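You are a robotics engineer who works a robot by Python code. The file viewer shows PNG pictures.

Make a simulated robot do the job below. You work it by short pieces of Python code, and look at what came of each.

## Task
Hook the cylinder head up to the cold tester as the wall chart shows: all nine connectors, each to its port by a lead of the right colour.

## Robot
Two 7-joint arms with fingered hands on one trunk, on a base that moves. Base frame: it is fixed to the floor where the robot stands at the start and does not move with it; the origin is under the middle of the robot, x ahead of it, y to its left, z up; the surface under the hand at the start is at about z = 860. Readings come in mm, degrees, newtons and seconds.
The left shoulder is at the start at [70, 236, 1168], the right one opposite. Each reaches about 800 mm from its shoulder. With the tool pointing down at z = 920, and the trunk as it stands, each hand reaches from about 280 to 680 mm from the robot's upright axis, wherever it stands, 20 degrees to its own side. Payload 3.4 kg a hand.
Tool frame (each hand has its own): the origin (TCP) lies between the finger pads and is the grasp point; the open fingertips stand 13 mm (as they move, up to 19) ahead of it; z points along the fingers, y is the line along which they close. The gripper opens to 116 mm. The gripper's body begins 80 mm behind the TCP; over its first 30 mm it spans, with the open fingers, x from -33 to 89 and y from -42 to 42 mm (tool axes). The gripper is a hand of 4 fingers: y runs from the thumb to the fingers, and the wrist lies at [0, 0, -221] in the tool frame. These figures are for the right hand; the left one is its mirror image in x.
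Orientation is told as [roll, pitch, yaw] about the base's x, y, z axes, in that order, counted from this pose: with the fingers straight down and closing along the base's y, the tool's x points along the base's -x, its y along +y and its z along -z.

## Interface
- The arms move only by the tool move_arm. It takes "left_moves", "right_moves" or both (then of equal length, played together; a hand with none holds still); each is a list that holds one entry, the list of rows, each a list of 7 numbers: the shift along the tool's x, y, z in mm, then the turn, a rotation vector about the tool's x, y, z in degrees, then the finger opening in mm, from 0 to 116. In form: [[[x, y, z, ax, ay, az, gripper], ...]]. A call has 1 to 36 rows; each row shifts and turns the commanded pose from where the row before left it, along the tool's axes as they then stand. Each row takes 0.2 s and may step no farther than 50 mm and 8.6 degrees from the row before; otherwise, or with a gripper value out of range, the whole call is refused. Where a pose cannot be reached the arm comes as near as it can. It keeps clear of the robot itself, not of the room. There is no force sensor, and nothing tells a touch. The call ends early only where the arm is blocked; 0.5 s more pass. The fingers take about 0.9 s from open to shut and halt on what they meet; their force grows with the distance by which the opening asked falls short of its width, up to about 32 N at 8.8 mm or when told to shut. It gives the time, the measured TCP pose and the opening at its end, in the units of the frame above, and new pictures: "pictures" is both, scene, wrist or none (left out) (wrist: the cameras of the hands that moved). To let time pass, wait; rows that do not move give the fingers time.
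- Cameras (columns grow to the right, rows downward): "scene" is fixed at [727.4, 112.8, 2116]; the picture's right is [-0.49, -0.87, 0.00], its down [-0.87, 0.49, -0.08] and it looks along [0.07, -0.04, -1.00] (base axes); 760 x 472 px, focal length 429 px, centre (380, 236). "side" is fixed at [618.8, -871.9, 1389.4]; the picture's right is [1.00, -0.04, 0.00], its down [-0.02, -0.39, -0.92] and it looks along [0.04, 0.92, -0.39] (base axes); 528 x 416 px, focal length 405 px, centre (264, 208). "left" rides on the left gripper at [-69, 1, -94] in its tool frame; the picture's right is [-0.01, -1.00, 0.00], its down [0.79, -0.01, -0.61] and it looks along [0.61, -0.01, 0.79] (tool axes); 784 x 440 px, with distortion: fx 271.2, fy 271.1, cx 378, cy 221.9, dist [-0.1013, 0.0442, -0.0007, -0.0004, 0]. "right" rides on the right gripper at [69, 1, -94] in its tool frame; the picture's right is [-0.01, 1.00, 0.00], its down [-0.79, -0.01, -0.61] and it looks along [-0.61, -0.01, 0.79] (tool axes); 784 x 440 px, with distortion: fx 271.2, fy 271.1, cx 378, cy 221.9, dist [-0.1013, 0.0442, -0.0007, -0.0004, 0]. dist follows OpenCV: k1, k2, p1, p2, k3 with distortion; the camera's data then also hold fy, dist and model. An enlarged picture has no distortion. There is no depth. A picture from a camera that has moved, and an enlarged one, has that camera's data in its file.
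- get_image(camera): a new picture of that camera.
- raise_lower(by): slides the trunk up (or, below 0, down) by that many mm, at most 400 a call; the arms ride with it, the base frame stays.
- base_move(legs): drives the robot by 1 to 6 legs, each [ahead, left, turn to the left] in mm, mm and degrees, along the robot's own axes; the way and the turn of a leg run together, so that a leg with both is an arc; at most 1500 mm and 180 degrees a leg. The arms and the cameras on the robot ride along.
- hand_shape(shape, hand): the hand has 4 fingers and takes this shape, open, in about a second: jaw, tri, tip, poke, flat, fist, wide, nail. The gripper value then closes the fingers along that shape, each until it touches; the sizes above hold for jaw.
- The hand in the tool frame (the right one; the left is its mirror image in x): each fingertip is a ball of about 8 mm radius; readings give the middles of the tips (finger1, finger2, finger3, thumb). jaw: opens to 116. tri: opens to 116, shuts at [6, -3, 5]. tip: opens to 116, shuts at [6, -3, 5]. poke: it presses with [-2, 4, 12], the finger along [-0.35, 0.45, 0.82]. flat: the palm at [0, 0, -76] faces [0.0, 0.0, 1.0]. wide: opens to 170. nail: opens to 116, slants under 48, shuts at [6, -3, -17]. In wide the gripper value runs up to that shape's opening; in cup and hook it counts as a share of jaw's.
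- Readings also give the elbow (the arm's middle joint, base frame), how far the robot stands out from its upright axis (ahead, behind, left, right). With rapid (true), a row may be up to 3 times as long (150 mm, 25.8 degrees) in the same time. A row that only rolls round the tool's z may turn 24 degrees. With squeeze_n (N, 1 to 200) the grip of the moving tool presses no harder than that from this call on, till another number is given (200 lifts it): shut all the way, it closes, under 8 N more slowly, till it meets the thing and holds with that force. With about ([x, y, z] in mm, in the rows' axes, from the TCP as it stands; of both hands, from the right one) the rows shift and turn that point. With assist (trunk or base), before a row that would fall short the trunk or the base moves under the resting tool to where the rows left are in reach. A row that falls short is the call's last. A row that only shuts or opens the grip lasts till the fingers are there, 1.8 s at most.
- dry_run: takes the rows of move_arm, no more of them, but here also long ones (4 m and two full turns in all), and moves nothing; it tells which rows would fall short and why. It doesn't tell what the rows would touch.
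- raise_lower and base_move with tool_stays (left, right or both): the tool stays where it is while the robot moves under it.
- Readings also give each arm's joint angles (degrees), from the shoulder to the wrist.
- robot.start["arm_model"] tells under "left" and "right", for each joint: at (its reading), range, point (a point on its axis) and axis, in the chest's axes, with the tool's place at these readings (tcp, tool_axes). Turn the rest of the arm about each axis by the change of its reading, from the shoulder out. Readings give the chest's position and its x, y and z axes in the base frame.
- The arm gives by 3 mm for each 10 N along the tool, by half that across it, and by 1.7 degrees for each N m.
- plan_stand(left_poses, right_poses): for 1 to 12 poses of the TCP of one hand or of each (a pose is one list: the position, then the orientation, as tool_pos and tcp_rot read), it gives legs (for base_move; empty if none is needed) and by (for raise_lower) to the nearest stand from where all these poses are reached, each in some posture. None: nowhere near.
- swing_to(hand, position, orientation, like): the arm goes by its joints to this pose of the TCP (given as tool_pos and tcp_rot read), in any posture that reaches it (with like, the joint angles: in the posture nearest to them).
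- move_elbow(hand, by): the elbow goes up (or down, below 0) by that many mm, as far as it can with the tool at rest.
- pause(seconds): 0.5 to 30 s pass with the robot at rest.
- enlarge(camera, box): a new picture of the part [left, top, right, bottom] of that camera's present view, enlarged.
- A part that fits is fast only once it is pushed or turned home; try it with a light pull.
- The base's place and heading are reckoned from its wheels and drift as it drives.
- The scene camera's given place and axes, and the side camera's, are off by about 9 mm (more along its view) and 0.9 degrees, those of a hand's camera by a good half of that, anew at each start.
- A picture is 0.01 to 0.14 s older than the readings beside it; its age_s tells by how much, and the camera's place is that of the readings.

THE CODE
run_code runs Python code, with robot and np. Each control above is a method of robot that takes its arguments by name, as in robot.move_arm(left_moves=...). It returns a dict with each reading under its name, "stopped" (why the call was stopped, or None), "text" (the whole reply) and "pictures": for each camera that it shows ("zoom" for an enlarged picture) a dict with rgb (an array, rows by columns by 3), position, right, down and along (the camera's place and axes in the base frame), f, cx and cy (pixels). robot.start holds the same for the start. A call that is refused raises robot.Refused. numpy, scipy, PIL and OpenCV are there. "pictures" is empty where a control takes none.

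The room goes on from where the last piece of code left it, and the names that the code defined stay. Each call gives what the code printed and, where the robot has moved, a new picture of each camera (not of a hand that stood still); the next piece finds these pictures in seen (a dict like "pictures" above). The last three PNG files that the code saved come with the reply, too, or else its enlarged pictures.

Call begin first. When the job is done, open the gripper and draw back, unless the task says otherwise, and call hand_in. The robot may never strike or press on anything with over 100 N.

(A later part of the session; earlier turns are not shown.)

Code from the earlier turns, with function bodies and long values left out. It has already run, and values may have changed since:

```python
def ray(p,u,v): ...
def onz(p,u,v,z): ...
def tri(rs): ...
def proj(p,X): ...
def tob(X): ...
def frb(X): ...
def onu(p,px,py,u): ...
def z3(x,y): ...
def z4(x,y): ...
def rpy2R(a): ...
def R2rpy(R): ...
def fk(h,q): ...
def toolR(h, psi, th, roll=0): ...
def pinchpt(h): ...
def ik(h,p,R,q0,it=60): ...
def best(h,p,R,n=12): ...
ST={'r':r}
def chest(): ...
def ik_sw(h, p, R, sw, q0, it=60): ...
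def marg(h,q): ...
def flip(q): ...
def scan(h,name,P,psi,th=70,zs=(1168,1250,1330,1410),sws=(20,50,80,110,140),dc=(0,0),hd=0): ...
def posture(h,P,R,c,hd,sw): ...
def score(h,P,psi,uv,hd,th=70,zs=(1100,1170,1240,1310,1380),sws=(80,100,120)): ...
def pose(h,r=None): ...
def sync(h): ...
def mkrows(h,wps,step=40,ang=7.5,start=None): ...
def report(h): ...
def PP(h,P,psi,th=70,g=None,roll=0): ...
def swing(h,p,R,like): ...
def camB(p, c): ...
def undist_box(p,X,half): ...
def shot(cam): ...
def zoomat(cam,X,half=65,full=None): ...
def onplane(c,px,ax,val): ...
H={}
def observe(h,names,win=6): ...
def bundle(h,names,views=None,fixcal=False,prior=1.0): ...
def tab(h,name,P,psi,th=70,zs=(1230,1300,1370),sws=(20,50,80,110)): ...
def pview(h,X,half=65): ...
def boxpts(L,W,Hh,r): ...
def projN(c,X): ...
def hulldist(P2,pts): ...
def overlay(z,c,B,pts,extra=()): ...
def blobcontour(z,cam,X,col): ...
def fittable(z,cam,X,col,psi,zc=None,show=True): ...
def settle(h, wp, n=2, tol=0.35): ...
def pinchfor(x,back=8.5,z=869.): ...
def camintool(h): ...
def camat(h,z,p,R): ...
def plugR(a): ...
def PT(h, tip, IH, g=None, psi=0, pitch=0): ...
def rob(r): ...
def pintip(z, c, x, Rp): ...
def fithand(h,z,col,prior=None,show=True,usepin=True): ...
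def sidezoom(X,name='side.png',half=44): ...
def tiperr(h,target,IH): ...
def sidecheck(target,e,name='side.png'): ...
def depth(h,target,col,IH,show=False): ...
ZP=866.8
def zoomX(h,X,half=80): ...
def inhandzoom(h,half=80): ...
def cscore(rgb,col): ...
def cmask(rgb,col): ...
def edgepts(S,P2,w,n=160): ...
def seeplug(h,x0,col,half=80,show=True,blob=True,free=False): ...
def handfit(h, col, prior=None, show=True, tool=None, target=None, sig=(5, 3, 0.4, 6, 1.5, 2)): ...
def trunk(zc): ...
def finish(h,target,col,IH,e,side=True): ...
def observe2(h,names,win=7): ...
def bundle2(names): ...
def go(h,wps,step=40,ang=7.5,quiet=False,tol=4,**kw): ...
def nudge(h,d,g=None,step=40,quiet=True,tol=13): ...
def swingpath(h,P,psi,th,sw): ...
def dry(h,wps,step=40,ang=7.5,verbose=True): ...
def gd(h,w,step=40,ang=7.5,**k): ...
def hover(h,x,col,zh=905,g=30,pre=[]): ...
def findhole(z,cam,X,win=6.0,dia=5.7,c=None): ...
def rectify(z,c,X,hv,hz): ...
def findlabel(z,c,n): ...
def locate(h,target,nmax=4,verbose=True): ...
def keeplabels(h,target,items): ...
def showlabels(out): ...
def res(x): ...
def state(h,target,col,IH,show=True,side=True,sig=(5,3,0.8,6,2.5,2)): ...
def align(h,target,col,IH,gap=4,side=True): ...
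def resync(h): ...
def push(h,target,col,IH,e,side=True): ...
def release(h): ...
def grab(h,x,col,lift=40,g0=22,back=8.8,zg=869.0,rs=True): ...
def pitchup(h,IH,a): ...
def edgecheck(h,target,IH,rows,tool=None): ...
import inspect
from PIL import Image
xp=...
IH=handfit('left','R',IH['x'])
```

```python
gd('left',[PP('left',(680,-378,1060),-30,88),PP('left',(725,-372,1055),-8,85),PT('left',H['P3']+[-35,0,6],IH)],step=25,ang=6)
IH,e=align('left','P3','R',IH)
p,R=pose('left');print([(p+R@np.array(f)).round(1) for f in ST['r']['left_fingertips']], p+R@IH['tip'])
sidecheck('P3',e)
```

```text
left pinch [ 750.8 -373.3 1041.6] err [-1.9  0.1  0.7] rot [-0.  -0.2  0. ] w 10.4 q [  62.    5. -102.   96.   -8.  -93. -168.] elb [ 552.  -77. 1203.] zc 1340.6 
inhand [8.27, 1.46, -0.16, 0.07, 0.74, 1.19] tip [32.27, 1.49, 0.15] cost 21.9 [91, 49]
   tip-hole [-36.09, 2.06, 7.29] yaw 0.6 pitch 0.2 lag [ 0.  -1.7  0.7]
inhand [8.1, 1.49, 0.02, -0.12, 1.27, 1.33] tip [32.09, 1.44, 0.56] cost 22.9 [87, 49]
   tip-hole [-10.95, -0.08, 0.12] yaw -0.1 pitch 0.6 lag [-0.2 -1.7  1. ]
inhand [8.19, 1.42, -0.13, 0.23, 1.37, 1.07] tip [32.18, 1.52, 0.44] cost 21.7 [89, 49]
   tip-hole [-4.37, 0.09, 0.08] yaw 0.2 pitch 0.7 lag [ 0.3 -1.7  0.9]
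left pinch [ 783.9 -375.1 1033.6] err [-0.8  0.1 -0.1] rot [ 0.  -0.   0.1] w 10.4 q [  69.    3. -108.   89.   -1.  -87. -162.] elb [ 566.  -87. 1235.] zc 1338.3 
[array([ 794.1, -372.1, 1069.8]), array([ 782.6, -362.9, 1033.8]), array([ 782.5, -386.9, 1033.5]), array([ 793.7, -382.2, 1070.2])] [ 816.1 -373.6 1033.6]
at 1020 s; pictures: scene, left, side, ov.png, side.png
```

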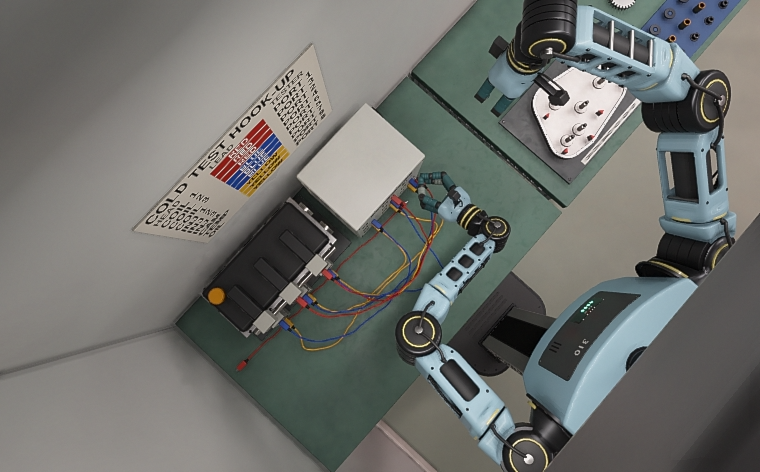

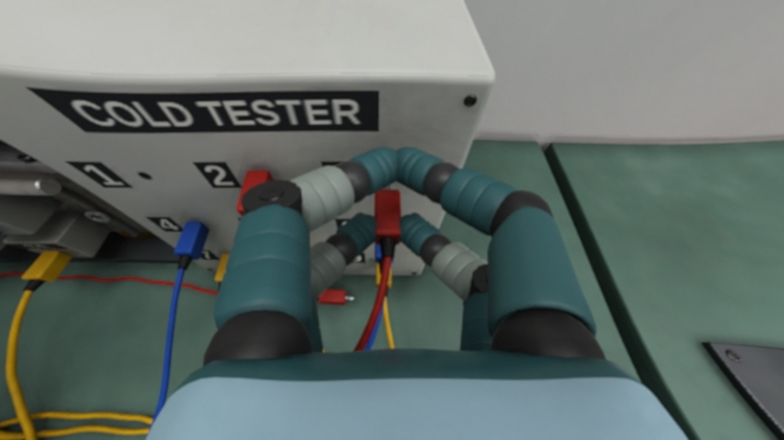

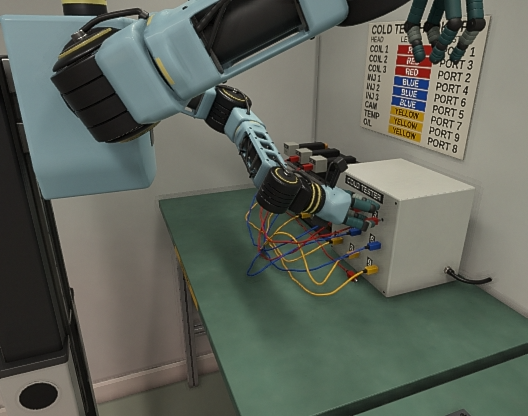

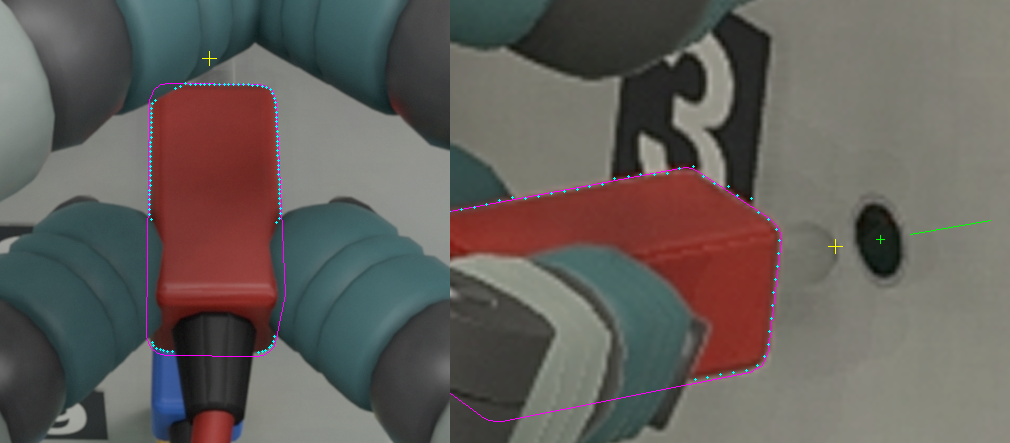

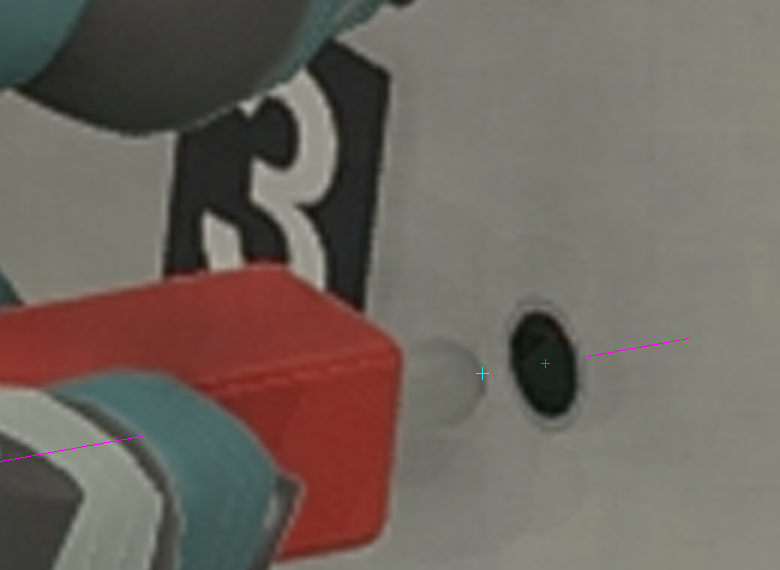

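```python
ok,IH2,e=finish('left','P3','R',IH,e)
```

```text
inhand [8.0, 1.31, -0.13, 0.08, 1.31, 1.11] tip [32.0, 1.34, 0.42] cost 21.2 [91, 48]
   tip-hole [1.85, 0.01, 0.03] yaw -0.0 pitch 0.6 lag [ 1.8 -1.9  0.9]
inhand [7.36, 1.46, -0.16, 0.48, -0.1, 0.94] tip [31.36, 1.66, -0.21] cost 22.6 [91, 47]
   tip-hole [5.0, 0.19, -0.08] yaw 0.5 pitch -1.0 lag [ 3.9 -1.7  0.6]
locate ['LPc', 'LPb', 'LP2', 'LPa', 'LP1'] [2.9, 2.36, -1.6, 0.12, 0.0, -0.35] cost 13.0
inhand [8.76, 1.75, 0.47, -0.08, 0.61, 1.43] tip [32.76, 1.72, 0.73] cost 30.7 [66, 47]
   tip-hole [9.16, 0.25, -0.31] yaw -0.5 pitch -0.3 lag [ 5.1 -1.9  1.9]
inhand [7.25, 1.65, -0.42, 0.18, -1.2, 1.24] tip [31.24, 1.72, -0.92] cost 22.6 [98, 47]
   tip-hole [9.89, -0.1, -0.26] yaw 0.1 pitch -2.1 lag [ 5.4 -1.4  0.4]
inhand [8.31, 1.4, -0.28, -0.12, 0.22, 1.29] tip [32.3, 1.35, -0.19] cost 19.7 [89, 48]
   tip-hole [9.99, 0.02, -0.21] yaw -0.1 pitch -0.3 lag [-1.1 -1.8  0.8]
HOME
left pinch [ 740.5 -376.8 1090.9] err [-1.3 -1.5 -3.1] rot [ 0. -0. -0.] w 27.0 q [  85.    1. -113.  104.   14.  -97. -155.] elb [ 584.  -96. 1302.] zc 1340.1
at 1048 s; pictures: scene, left, side, ov.png
```

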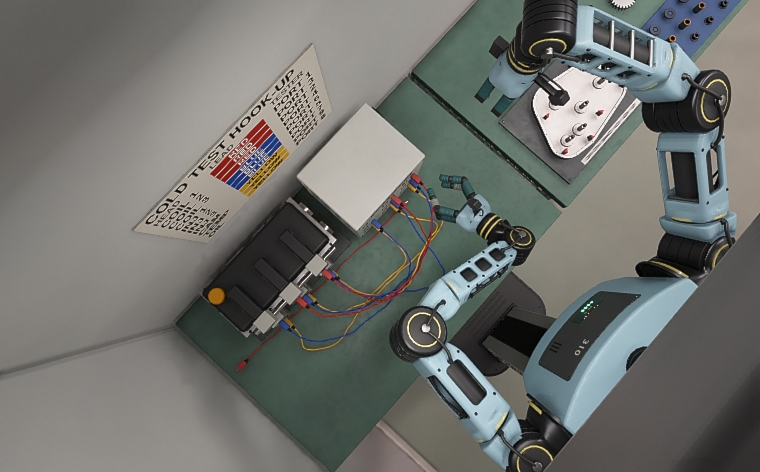

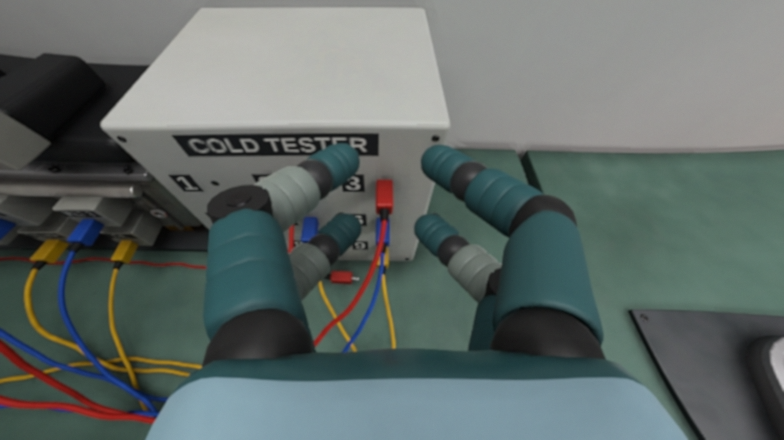

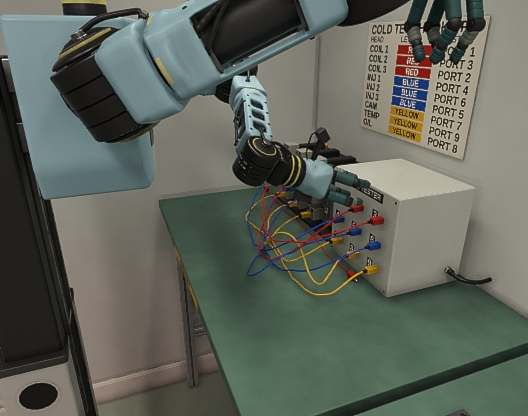

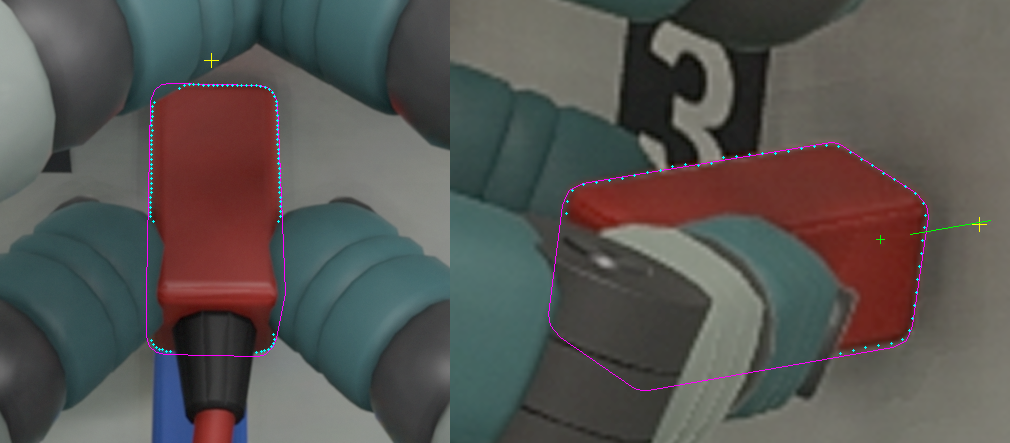

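```python
trunk(1385)
gd('left',[PP('left',(735,-260,1150),0,72,30),PP('left',(735,-120,1160),0,72,30),PP('left',(710,60,1150),20,70,30),PP('left',(715,210,1080),55,62,30)],step=35)
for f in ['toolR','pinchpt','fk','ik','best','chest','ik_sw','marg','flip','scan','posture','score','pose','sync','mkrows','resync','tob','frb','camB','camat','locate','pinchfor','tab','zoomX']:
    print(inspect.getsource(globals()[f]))
print(robot.start['arm_model']['left'])
```

```text
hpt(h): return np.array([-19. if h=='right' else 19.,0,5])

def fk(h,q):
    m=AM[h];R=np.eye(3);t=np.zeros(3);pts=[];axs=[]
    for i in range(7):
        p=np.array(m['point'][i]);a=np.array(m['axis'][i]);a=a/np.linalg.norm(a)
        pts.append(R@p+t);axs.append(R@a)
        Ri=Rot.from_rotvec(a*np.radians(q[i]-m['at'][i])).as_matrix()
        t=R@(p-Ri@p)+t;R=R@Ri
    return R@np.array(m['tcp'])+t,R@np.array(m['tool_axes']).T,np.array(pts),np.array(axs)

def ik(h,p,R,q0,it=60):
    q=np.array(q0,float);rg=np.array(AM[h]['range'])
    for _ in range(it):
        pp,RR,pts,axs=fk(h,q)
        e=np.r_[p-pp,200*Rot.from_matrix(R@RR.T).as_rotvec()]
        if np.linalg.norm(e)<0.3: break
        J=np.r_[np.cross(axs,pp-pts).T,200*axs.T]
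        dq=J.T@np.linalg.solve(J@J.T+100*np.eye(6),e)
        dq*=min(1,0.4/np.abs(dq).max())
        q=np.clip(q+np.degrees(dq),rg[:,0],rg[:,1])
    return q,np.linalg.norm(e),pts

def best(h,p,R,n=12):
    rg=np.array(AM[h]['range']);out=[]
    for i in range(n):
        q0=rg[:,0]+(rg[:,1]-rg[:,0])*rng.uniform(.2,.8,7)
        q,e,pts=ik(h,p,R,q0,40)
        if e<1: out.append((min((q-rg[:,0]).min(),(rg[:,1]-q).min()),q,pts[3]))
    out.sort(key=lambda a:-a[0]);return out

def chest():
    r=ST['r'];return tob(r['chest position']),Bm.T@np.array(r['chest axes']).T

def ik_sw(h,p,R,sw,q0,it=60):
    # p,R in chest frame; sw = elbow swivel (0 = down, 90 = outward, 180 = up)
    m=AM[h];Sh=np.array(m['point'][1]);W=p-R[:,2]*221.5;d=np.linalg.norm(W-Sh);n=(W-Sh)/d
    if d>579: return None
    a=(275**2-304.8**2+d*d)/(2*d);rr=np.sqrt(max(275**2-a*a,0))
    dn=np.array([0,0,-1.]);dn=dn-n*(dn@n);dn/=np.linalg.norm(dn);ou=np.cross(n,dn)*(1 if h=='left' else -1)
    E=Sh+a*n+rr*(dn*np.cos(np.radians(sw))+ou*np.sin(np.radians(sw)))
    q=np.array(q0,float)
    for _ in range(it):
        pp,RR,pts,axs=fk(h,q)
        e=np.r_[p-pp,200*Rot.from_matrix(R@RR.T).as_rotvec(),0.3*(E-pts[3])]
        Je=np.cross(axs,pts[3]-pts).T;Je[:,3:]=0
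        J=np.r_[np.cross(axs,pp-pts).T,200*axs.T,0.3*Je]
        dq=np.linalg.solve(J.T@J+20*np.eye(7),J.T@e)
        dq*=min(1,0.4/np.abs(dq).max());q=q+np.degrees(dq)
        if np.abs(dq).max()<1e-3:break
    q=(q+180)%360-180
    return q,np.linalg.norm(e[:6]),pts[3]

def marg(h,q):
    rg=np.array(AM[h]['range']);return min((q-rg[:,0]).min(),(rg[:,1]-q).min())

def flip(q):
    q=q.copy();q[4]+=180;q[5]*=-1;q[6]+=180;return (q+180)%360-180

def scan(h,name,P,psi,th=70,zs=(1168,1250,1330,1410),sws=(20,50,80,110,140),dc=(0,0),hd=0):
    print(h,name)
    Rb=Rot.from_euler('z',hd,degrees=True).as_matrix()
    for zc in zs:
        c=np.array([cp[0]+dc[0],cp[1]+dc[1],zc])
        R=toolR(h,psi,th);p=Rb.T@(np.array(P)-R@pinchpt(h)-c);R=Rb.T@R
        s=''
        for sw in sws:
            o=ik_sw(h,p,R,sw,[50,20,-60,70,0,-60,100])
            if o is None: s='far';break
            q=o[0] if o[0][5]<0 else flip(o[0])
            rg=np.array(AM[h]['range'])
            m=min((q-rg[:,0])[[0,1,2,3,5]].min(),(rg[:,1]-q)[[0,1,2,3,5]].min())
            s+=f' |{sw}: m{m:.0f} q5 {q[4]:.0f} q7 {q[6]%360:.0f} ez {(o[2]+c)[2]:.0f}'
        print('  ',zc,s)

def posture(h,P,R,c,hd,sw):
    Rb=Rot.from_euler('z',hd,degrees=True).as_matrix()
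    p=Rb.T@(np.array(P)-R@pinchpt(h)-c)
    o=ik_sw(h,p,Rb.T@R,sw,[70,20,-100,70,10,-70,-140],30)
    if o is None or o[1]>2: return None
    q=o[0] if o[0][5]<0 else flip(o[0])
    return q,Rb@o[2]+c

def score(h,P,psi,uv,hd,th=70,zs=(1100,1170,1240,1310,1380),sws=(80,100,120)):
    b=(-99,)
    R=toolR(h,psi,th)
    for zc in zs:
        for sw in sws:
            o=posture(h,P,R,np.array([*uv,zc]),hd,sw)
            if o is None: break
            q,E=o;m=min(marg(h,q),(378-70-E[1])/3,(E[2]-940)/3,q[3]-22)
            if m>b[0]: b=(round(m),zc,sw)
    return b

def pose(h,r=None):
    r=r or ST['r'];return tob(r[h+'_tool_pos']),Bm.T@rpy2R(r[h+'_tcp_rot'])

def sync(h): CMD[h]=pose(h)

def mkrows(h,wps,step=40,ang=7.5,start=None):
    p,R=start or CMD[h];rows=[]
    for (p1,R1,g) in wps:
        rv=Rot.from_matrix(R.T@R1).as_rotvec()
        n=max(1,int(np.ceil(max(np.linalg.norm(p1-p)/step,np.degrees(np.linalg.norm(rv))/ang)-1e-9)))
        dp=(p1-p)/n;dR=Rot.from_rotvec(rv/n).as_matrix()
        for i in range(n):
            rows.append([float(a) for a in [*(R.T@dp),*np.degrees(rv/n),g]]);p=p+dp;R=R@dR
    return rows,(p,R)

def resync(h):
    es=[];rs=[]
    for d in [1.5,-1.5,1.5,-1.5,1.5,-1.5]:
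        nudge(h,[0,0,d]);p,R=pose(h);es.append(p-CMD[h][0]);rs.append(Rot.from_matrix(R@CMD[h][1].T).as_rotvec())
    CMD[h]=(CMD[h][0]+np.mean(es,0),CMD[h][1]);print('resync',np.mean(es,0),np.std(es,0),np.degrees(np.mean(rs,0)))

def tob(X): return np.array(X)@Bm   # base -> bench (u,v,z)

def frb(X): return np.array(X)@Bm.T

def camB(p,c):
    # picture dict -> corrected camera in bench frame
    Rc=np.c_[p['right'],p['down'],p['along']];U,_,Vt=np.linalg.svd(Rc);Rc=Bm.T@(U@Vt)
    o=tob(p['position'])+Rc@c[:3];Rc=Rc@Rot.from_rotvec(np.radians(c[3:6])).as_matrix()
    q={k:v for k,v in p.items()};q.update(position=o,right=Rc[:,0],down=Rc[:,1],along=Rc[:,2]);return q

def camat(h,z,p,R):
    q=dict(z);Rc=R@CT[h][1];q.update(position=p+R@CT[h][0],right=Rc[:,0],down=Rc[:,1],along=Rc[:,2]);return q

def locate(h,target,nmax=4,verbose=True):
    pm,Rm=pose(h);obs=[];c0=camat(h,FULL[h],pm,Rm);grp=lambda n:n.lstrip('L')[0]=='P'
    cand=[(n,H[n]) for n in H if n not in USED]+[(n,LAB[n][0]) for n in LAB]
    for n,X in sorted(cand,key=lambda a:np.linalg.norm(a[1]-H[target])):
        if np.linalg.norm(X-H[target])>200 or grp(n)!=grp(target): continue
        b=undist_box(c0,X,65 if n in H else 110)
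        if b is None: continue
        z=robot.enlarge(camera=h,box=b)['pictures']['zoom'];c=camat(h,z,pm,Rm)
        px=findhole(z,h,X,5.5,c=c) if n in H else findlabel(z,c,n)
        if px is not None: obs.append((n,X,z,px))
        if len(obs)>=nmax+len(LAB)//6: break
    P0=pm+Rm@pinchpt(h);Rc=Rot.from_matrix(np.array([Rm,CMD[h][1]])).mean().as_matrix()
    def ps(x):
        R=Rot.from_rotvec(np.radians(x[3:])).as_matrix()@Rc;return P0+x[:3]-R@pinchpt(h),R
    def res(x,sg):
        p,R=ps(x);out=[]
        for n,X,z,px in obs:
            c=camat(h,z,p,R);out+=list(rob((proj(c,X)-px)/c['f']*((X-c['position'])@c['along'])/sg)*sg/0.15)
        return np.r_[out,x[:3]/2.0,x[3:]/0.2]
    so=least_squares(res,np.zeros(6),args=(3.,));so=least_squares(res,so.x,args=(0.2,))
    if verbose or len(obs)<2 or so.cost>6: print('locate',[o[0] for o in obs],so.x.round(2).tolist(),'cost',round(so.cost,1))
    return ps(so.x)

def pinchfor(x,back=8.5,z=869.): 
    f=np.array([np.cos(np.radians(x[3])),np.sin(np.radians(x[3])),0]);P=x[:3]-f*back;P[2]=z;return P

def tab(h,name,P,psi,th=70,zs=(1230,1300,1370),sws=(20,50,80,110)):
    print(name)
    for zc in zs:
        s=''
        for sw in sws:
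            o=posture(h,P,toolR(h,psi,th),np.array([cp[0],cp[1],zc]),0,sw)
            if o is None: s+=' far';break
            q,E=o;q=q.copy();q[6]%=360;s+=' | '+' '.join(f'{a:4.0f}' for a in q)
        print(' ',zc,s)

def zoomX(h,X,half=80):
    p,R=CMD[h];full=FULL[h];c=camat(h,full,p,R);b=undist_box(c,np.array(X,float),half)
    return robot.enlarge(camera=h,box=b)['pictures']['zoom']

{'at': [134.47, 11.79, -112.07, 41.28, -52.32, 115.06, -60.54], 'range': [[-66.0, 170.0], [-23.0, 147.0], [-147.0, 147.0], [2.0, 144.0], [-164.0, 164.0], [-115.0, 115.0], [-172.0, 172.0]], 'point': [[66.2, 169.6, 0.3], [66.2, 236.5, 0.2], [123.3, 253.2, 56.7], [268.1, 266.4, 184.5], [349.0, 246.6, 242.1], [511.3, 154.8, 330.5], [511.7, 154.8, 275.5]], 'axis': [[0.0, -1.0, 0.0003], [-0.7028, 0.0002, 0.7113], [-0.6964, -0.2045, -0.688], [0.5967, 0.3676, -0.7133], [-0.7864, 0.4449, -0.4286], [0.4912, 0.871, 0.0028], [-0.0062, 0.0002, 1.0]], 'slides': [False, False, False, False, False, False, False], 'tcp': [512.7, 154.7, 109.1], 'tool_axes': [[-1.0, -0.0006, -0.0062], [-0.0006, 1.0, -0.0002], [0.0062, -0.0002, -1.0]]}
at 1054 s; pictures: scene, right, left, side
```

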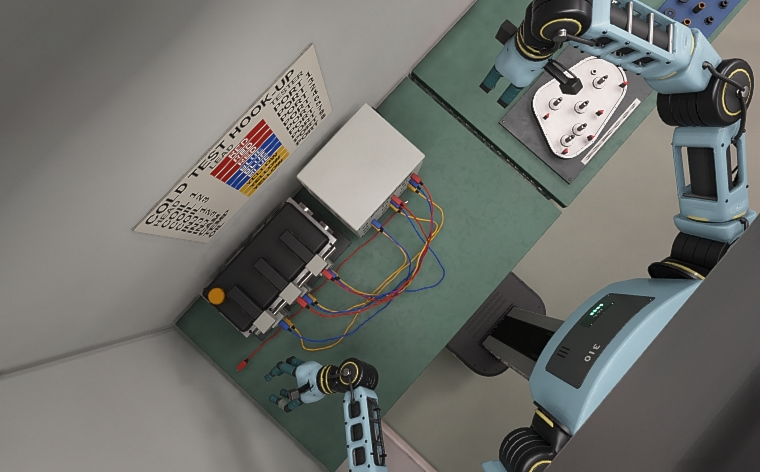

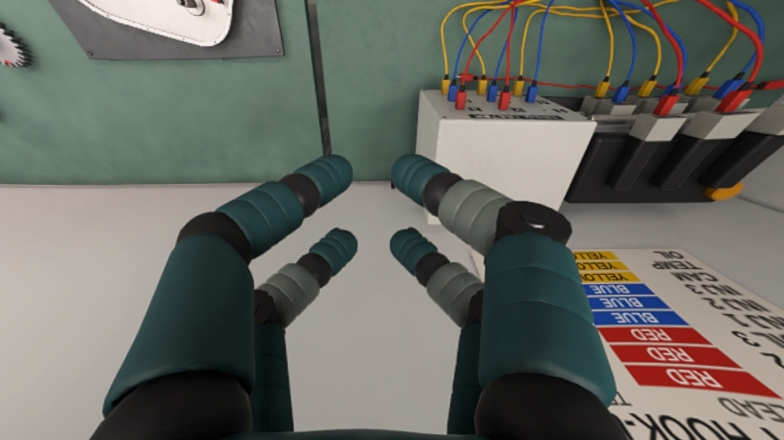

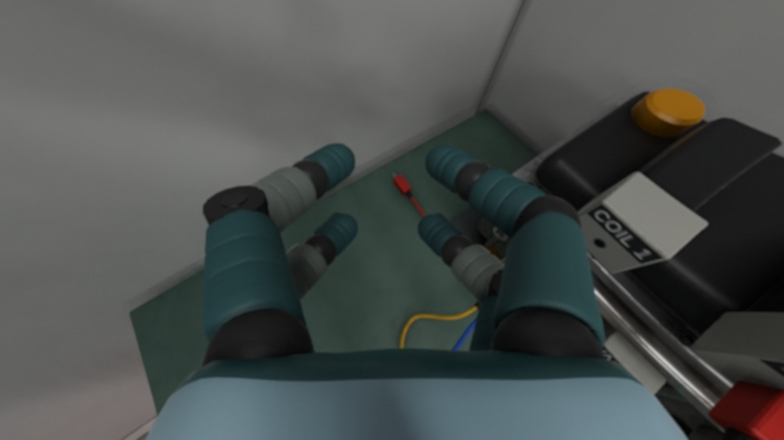

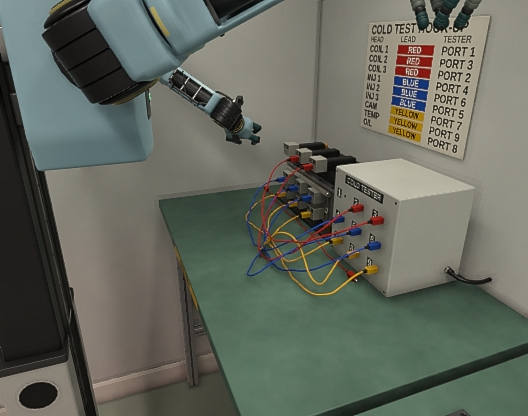

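```python
report('left');print(chest()[0]);print({k:v for k,v in ST['r'].items() if k not in ('text','pictures')})
x1=seeplug('left',[826,323,ZP,90],'R',half=60)
z=robot.enlarge(camera='left',box=[300,40,720,276])['pictures']['zoom'];Image.fromarray(z['rgb']).save('a.png');cA=camat('left',z,*pose('left'))
```

```text
left pinch [ 712.7  209.9 1077.2] err [-2.4  0.  -2.8] rot [-0.3 -0.1  0.2] w 31.2 q [  92.   80. -126.  114.   11.  -79. -150.] elb [ 383.  193. 1363.] zc 1379.7 
[ 245.1 -307.1 1379.7]
{'stopped': None, 'time': 1054.5, 'left_tool_pos': [608.2, 432.8, 1096.3], 'left_tcp_rot': [-0.5, -61.8, 74.4], 'left_gripper_width': 31.2, 'left_shape': 'jaw', 'left_fingertips': [[-19.2, 23.2, 4.3], [19.2, 22.9, 3.9], [18.8, -23.2, 5.2], [-17.8, -23.5, 4.6]], 'left_joint angles': [91.9, 79.6, -126.1, 114.2, 11.0, -78.9, -150.3], 'left_elbow': [300.6, 306.7, 1363.3], 'right_tool_pos': [894.4, -238.1, 1413.5], 'right_tcp_rot': [0.0, 0.0, 18.8], 'right_gripper_width': 13.9, 'right_shape': 'tip', 'right_fingertips': [[18.9, 14.9, 5.3], [-19.4, 15.1, 4.4], [-19.6, -15.5, 5.2], [18.8, -15.0, 5.0]], 'right_joint angles': [117.8, 29.5, -87.2, 62.3, -75.1, 115.4, 126.8], 'right_elbow': [715.2, -448.7, 1495.6], "left joints allow a turn about the tool's z of": [20.0, -330.0], 'trunk travel left (down, up)': [-891.0, 49.0], 'robot x, y, heading': [326.5, -213.9, 19.0], 'stands out': [580.0, 263.0, 570.0, 410.0], 'chest position': [331.0, -211.7, 1379.7], 'chest axes': [[0.9468, 0.3219, -0.0027], [-0.3219, 0.9468, -0.0008], [0.0023, 0.0017, 1.0]]}
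plug [828.24, 323.3, 866.83, 87.34, 0.09, 0.33] inliers 144
at 1054 s; pictures: ov.png, a.png
```

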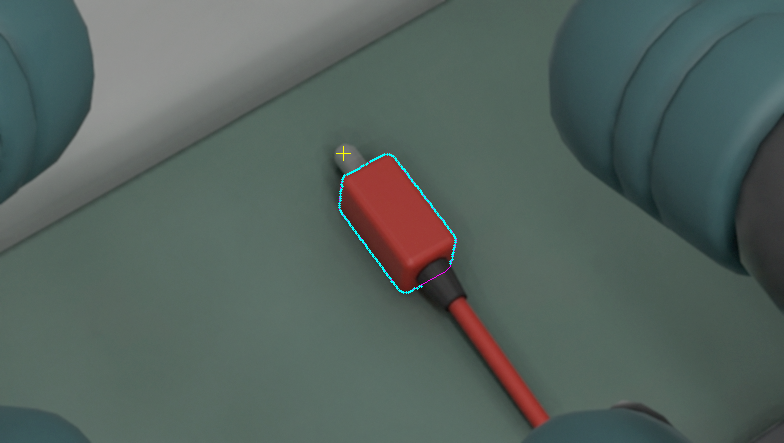

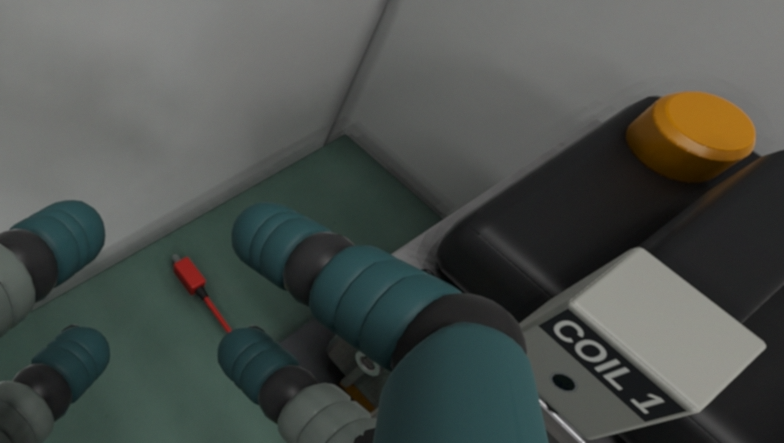

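```python
cp=chest()[0]
def tab2(name,P,psi,th,zs,sws=(10,30,50,70,90,110)):
    print(name,P,psi,th)
    for zc in zs:
        for sw in sws:
            o=posture('left',P,toolR('left',psi,th),np.array([cp[0],cp[1],zc]),0,sw)
            if o is None: print('  ',zc,'far');break
            q,E=o;print('  ',zc,sw,q.round().astype(int).tolist(),'E',E.round().astype(int).tolist(),'m',round(marg('left',q)))
tab2('grip',(828,322,869),55,48,(1270,1310))
tab2('mid',(760,295,1120),60,62,(1310,))
tab2('top',(750,312,1535),58,85,(1310,1420))
tab2('end',(510,-330,869),-88,48,(1310,))
for px in [(172,243),(100,272),(325,150),(345,135),(440,215),(283,338)]: print(px,onplane(cA,px,2,860).round())
```

```text
grip (828, 322, 869) 55 48
   1270 10 [35, 24, 16, 45, -19, -45, 130] E [476, 49, 1085] m 42
   1270 30 [34, 32, -1, 45, -8, -46, 140] E [465, 74, 1094] m 32
   1270 50 [36, 40, -21, 45, 4, -47, 149] E [460, 97, 1111] m 23
   1270 70 [42, 47, -43, 45, 16, -45, 159] E [462, 114, 1133] m 13
   1270 90 [52, 51, -69, 45, 28, -43, 169] E [469, 125, 1159] m 3
   1270 110 [64, 52, -98, 45, 40, -39, 178] E [482, 127, 1185] m -6
   1310 10 [41, 25, 14, 28, -25, -34, 137] E [493, 51, 1143] m 26
   1310 30 [40, 30, -5, 28, -12, -36, 145] E [488, 64, 1148] m 26
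   1310 50 [42, 35, -26, 28, 1, -36, 153] E [486, 76, 1156] m 19
   1310 70 [46, 39, -47, 28, 14, -36, 161] E [487, 85, 1167] m 11
   1310 90 [51, 42, -70, 28, 27, -34, 168] E [491, 91, 1180] m 4
   1310 110 [58, 42, -94, 28, 41, -31, 175] E [499, 93, 1192] m -3
mid (760, 295, 1120) 60 62
   1310 10 [20, 20, 22, 101, -23, -75, 122] E [424, 34, 1082] m 40
   1310 30 [15, 36, 13, 101, -13, -80, 136] E [395, 94, 1106] m 35
   1310 50 [12, 52, 3, 101, -2, -81, 151] E [374, 144, 1151] m 21
   1310 70 [14, 68, -11, 101, 10, -80, 166] E [366, 180, 1211] m 6
   1310 90 [49, 82, -57, 101, 20, -77, -180] E [369, 197, 1280] m -8
   1310 110 [135, 76, -154, 101, 30, -70, -166] E [385, 191, 1349] m -7
top (750, 312, 1535) 58 85
   1310 10 [76, 38, 0, 87, -20, -85, 102] E [529, 96, 1288] m 30
   1310 30 [79, 52, -16, 87, -6, -88, 115] E [488, 140, 1305] m 27
   1310 50 [92, 65, -41, 87, 9, -88, 128] E [444, 169, 1337] m 27
   1310 70 [127, 71, -88, 87, 23, -84, 141] E [402, 179, 1381] m 31
   1310 90 [164, 66, -136, 87, 37, -78, 152] E [366, 170, 1431] m 6
   1310 110 [179, 53, -162, 87, 49, -69, 162] E [342, 143, 1481] m -15
   1420 10 [50, 34, 14, 103, -22, -81, 106] E [502, 86, 1300] m 34
   1420 30 [47, 50, 4, 103, -11, -85, 120] E [459, 140, 1323] m 30
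   1420 50 [48, 66, -8, 103, 2, -86, 135] E [416, 178, 1365] m 29
   1420 70 [75, 81, -45, 103, 14, -84, 150] E [377, 196, 1423] m 22
   1420 90 [171, 77, -153, 103, 25, -79, 164] E [347, 193, 1489] m -6
   1420 110 [-176, 61, -176, 103, 35, -72, 177] E [331, 169, 1554] m -110
end (510, -330, 869) -88 48
   1310 10 [-17, 19, -32, 117, 47, -64, 30] E [258, 3, 1051] m 27
   1310 30 [-5, 33, -47, 117, 52, -52, 42] E [312, 59, 1068] m 27
   1310 50 [14, 42, -68, 117, 54, -39, 56] E [376, 94, 1100] m 27
   1310 70 [38, 45, -94, 117, 50, -26, 75] E [442, 104, 1143] m 27
   1310 90 [62, 40, -119, 117, 27, -16, 111] E [503, 87, 1192] m 27
   1310 110 [78, 29, -138, 117, -24, -15, 175] E [551, 45, 1241] m -3
(172, 243) [835. 359. 860.]
(100, 272) [769. 369. 860.]
(325, 150) [1016.  363.  860.]
(345, 135) [1045.  366.  860.]
(440, 215) [1048.  250.  860.]
(283, 338) [855. 237. 860.]
at 1054 s; pictures: none, as the robot has not moved
```

```python
gd('left',[PP('left',(715,210,1150),55,62,30)])
ST['r']=robot.move_elbow(hand='left',by=-100);report('left')
p,R,q=swingpath('left',(715,210,1150),55,62,45)
```

```text
left pinch [ 714.9  210.  1146.5] err [-0.1  0.1 -3.5] rot [-0.3 -0.   0.1] w 31.2 q [  98.   87. -119.  121.   16.  -82. -163.] elb [ 353.  200. 1371.] zc 1379.7 
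left pinch [ 713.   210.6 1147.5] err [-2.   0.7 -2.5] rot [-0.4 -0.1  0.1] w 31.2 q [   4.   83.  -22.  121.   12.  -84. -170.] elb [ 342.  197. 1338.] zc 1381.7 
[   3.9   82.7  -21.5  121.1   12.   -84.2 -170.2] -> [ -5.7  41.7   7.6 120.7 -10.8 -84.7 151.7]
[ 715.9  214.1 1170.1] [ 342.8  198.1 1338.6] [ 603.6   54.2 1274.1] [0.51, 0.72, -0.47]
[ 727.   201.3 1171.6] [ 343.6  193.4 1315.8] [ 607.5   46.3 1275.3] [0.54, 0.7, -0.47]
[ 735.1  192.2 1174. ] [ 343.4  186.8 1293.5] [ 610.5   40.9 1276.8] [0.56, 0.68, -0.46]
[ 740.2  187.1 1176.5] [ 342.1  178.5 1271.8] [ 612.4   37.7 1278.2] [0.58, 0.67, -0.46]
[ 742.3  186.  1178.5] [ 339.8  168.4 1250.9] [ 613.3   36.9 1279.3] [0.58, 0.67, -0.46]
[ 741.2  188.5 1179.3] [ 336.5  156.8 1231. ] [ 613.1   38.3 1279.7] [0.58, 0.68, -0.45]
[ 736.8  194.3 1178.3] [ 332.4  143.6 1212.2] [ 611.8   41.7 1278.9] [0.56, 0.69, -0.45]
[ 729.   202.9 1175. ] [ 327.5  128.9 1194.6] [ 609.3   46.9 1276.8] [0.54, 0.7, -0.46]
[ 717.6  213.7 1169.1] [ 321.8  112.9 1178.5] [ 605.4   53.6 1273.1] [0.51, 0.72, -0.47]
at 1058 s; pictures: scene, left, side
```

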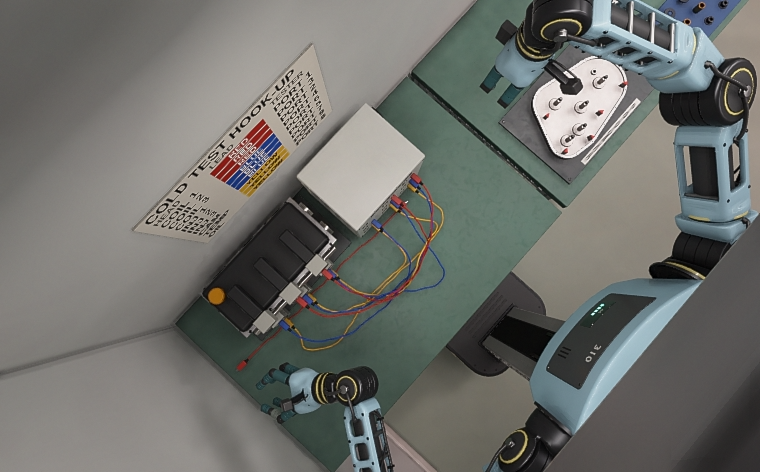

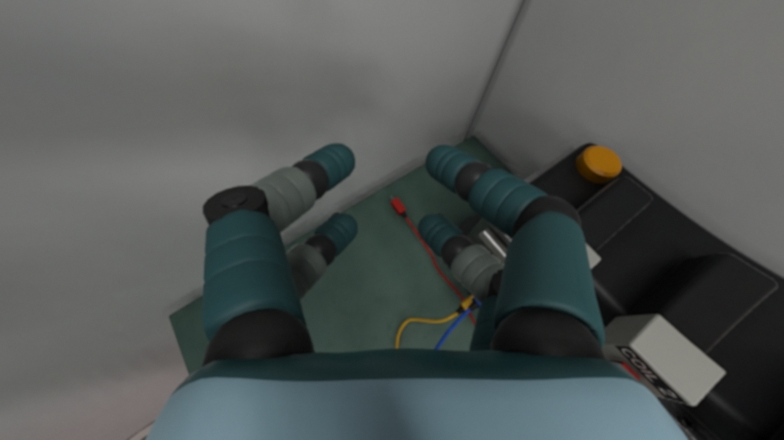

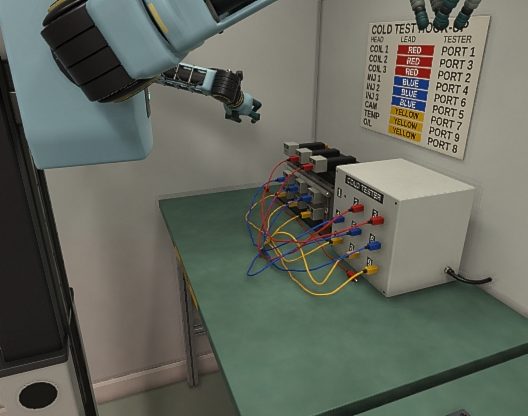

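```python
swing('left',p,R,q)
trunk(1280)
gd('left',[PP('left',(760,270,1020),55,52,34),PP('left',(790,290,950),55,48,34)],step=25)
resync('left')
x1=seeplug('left',x1,'R',half=70)
z=robot.enlarge(camera='left',box=[380,60,780,286])['pictures']['zoom'];Image.fromarray(z['rgb']).save('a.png');cA=camat('left',z,*pose('left'))
```

```text
left pinch [ 714.4  210.  1150. ] err [-0.6  0.  -0. ] rot [-0.1 -0.  -0.2] w 30.6 q [ -7.  49.   6. 122.  -7. -86. 158.] elb [ 318.  136. 1199.] zc 1379.3 
left pinch [ 714.5  210.4 1051.2] err [-0.5  0.4  0.5] rot [-0.1 -0.  -0.2] w 30.6 q [ -7.  49.   6. 122.  -6. -86. 158.] elb [ 315.  134. 1099.] zc 1280.1 
right pinch [ 789.4 -512.5 1308.6] err [-0.2  1.3 -0.1] rot [-0.1 -0.1 -0.1] w 13.9 q [118.  29. -87.  62. -75. 116. 127.] elb [ 533. -653. 1398.] zc 1280.1 
left pinch [788.1 290.1 949.9] err [-1.9  0.1 -0.2] rot [0.  0.2 0.2] w 34.6 q [ 17.  42.  -1.  80.   3. -68. 144.] elb [ 398.  113. 1092.] zc 1281.3 
resync [-0.4  0.1 -0.1] [0.7 0.9 0.5] [-0.   0.2  0.1]
plug [826.49, 321.94, 866.8, 86.94, -0.01, 0.08] inliers 144
at 1071 s; pictures: scene, right, left, side, ov.png, a.png
```

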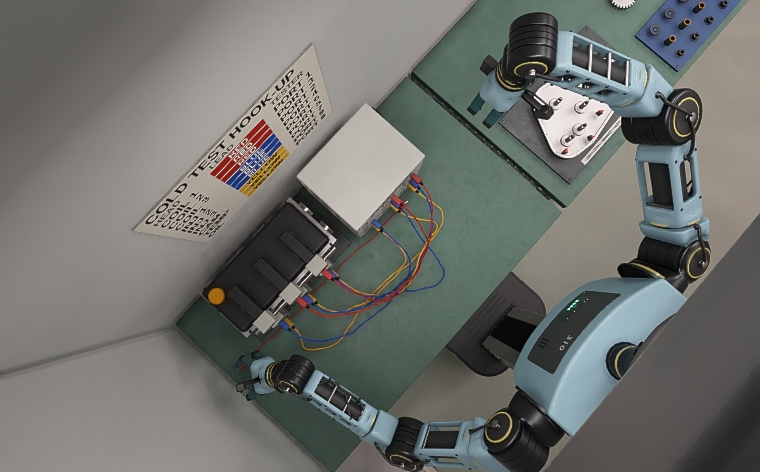

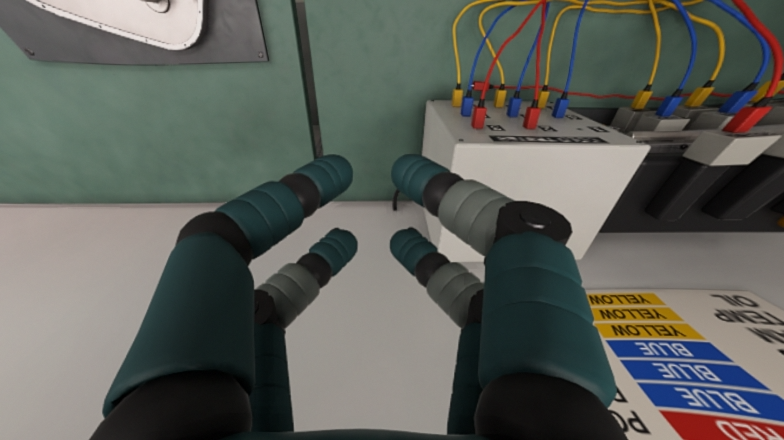

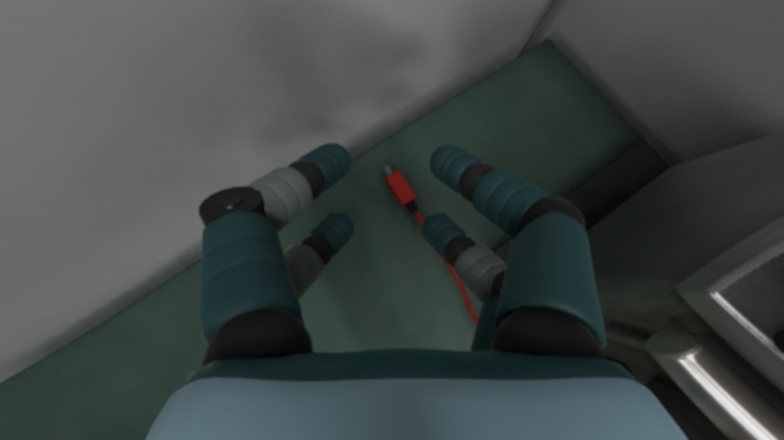

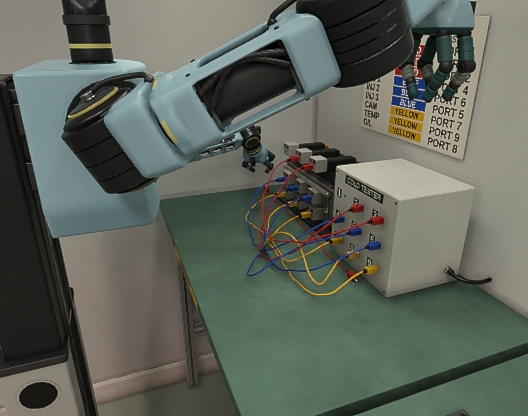

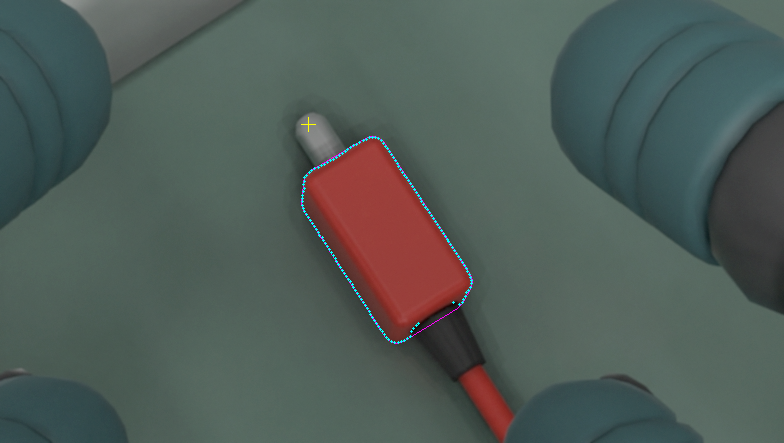

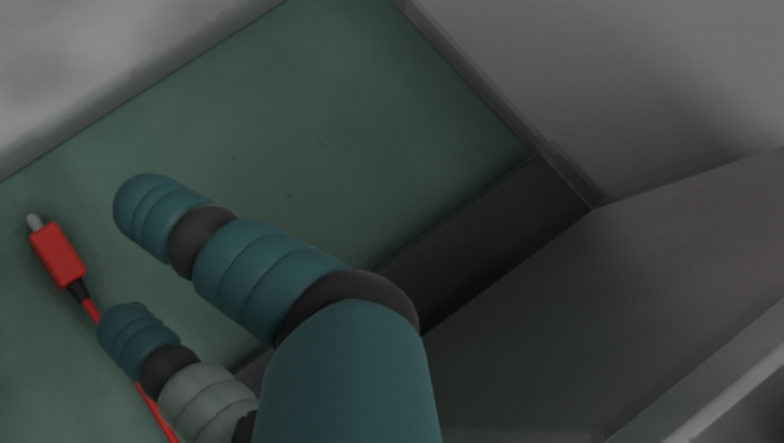

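```python
for px in [(237,368),(535,152),(0,183),(285,0)]: print(px,onplane(cA,px,2,860).round())
def slant(x,z,psi=60,th=52,g=30,back=3): return PP('left',pinchfor(x,back,z),psi,th,g)
w=[slant(x1,905)]
print(dry('left',w+[slant(x1,869)]))
gd('left',w,step=15)
x1=seeplug('left',x1,'R',blob=False)
p,R=pose('left');print([(p+R@np.array(f)).round(1) for f in ST['r']['left_fingertips']])
z=robot.enlarge(camera='scene',box=[200,290,330,420])['pictures']['zoom'];Image.fromarray(z['rgb']).save('a.png')
z=robot.enlarge(camera='side',box=[220,120,330,210])['pictures']['zoom'];Image.fromarray(z['rgb']).save('b.png')
```

```text
(237, 368) [865. 233. 860.]
(535, 152) [1049.  233.  860.]
(0, 183) [827. 367. 860.]
(285, 0) [1003.  367.  860.]
every row is in reach 3
True
left pinch [826.4 317.6 905.8] err [ 0.1 -1.3  0.7] rot [-0.2  0.  -0.1] w 30.8 q [ 31.  35.  -7.  54. -10. -54. 151.] elb [ 454.   81. 1103.] zc 1281.3 
plug [825.72, 322.97, 866.81, 87.28, 0.05, 0.14] inliers 142
[array([817.5, 350.1, 935.4]), array([806.6, 328.7, 906.1]), array([846.5, 305.6, 906.5]), array([857. , 325.6, 935.5])]
at 1073 s; pictures: scene, left, side, ov.png, a.png, b.png
```

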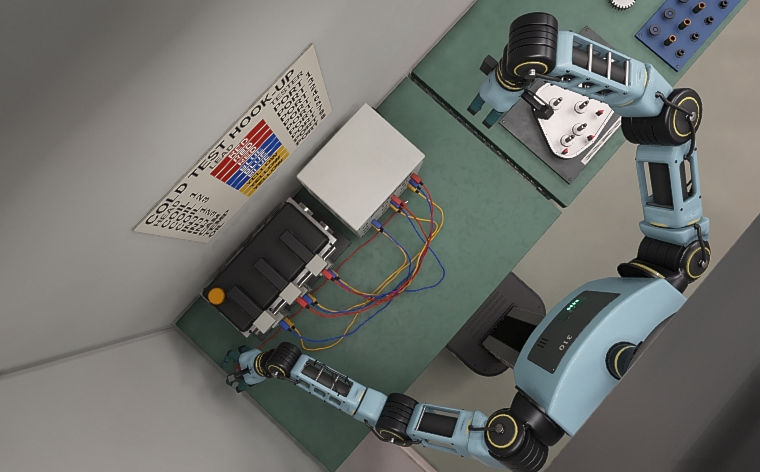

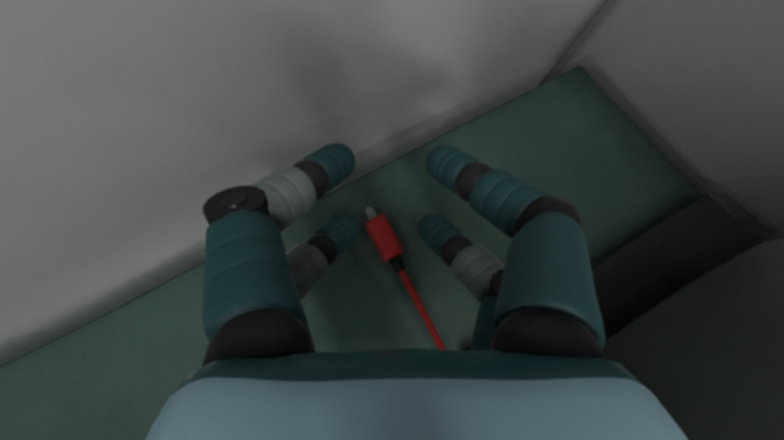

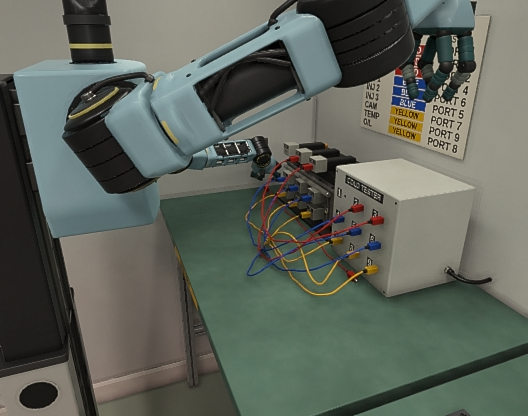

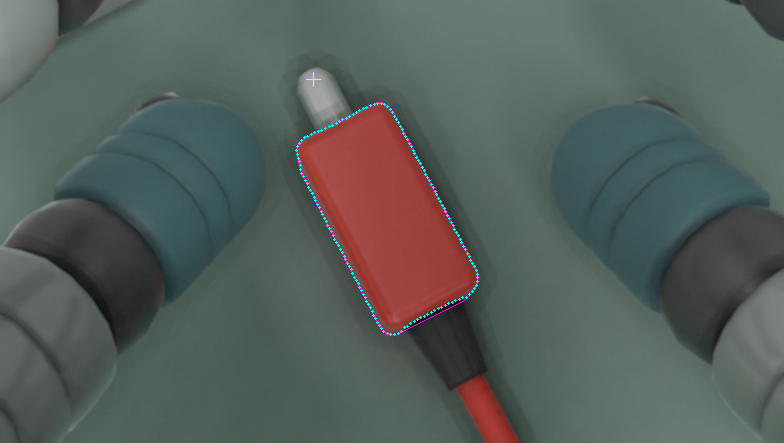

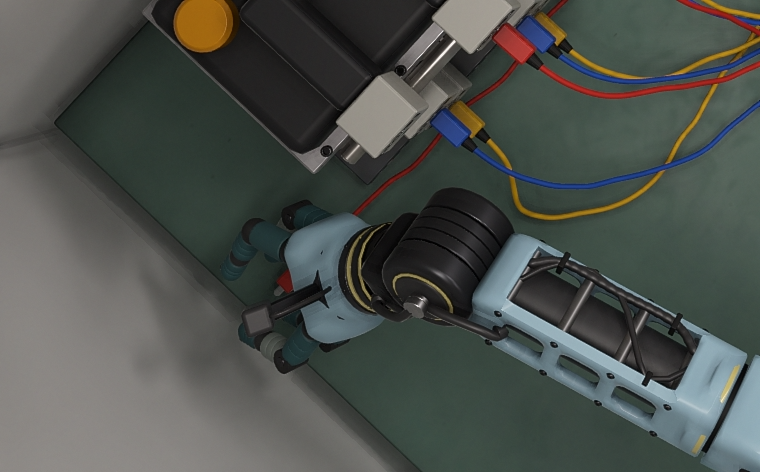

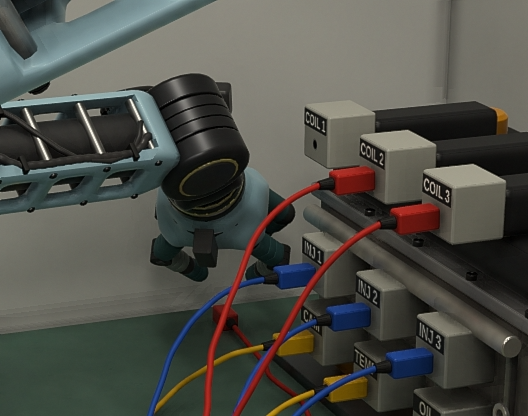

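```python
gd('left',[slant(x1,895,65),slant(x1,877,65)],step=6)
x1=seeplug('left',x1,'R',blob=False,show=False)
gd('left',[slant(x1,869.5,65)],step=3)
nudge('left',[0,0,0],20);print(ST['r']['left_fingertips'],ST['r']['left_gripper_width'])
nudge('left',[0,0,0],14);print(ST['r']['left_fingertips'],ST['r']['left_gripper_width'])
nudge('left',[0,0,0],4);print(ST['r']['left_fingertips'],ST['r']['left_gripper_width'])
x1b=seeplug('left',np.r_[x1[:3],72],'R',blob=True)
```

```text
left pinch [825.3 319.4 877. ] err [-0.2 -0.5 -0.1] rot [-0.3  0.1 -0.4] w 30.9 q [ 36.  31.  -9.  42. -17. -51. 158.] elb [ 474.   67. 1109.] zc 1281.5 
plug [825.73, 322.42, 866.77, 87.09, 0.07, -0.19] inliers 96
left pinch [825.7 320.5 869.7] err [0.1 1.2 0.1] rot [-0.3  0.1 -0.4] w 30.9 q [ 37.  31.  -9.  40. -18. -49. 160.] elb [ 479.   64. 1110.] zc 1281.5 
[[-19.2, 16.7, 4.2], [18.7, 19.2, 5.1], [19.3, -18.3, 5.5], [-18.5, -17.3, 5.1]] 19.7
[[-19.7, 13.9, 3.9], [18.1, 15.8, 5.1], [19.1, -15.1, 4.1], [-17.9, -15.3, 4.4]] 14.2
[[-18.5, 4.1, -0.5], [18.5, 11.3, 4.5], [18.8, -11.9, 4.2], [-17.9, -6.2, 1.1]] 10.6
plug [825.41, 321.61, 866.81, 71.88, 0.01, -0.04] inliers 96
at 1079 s; pictures: scene, left, side, ov.png
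```

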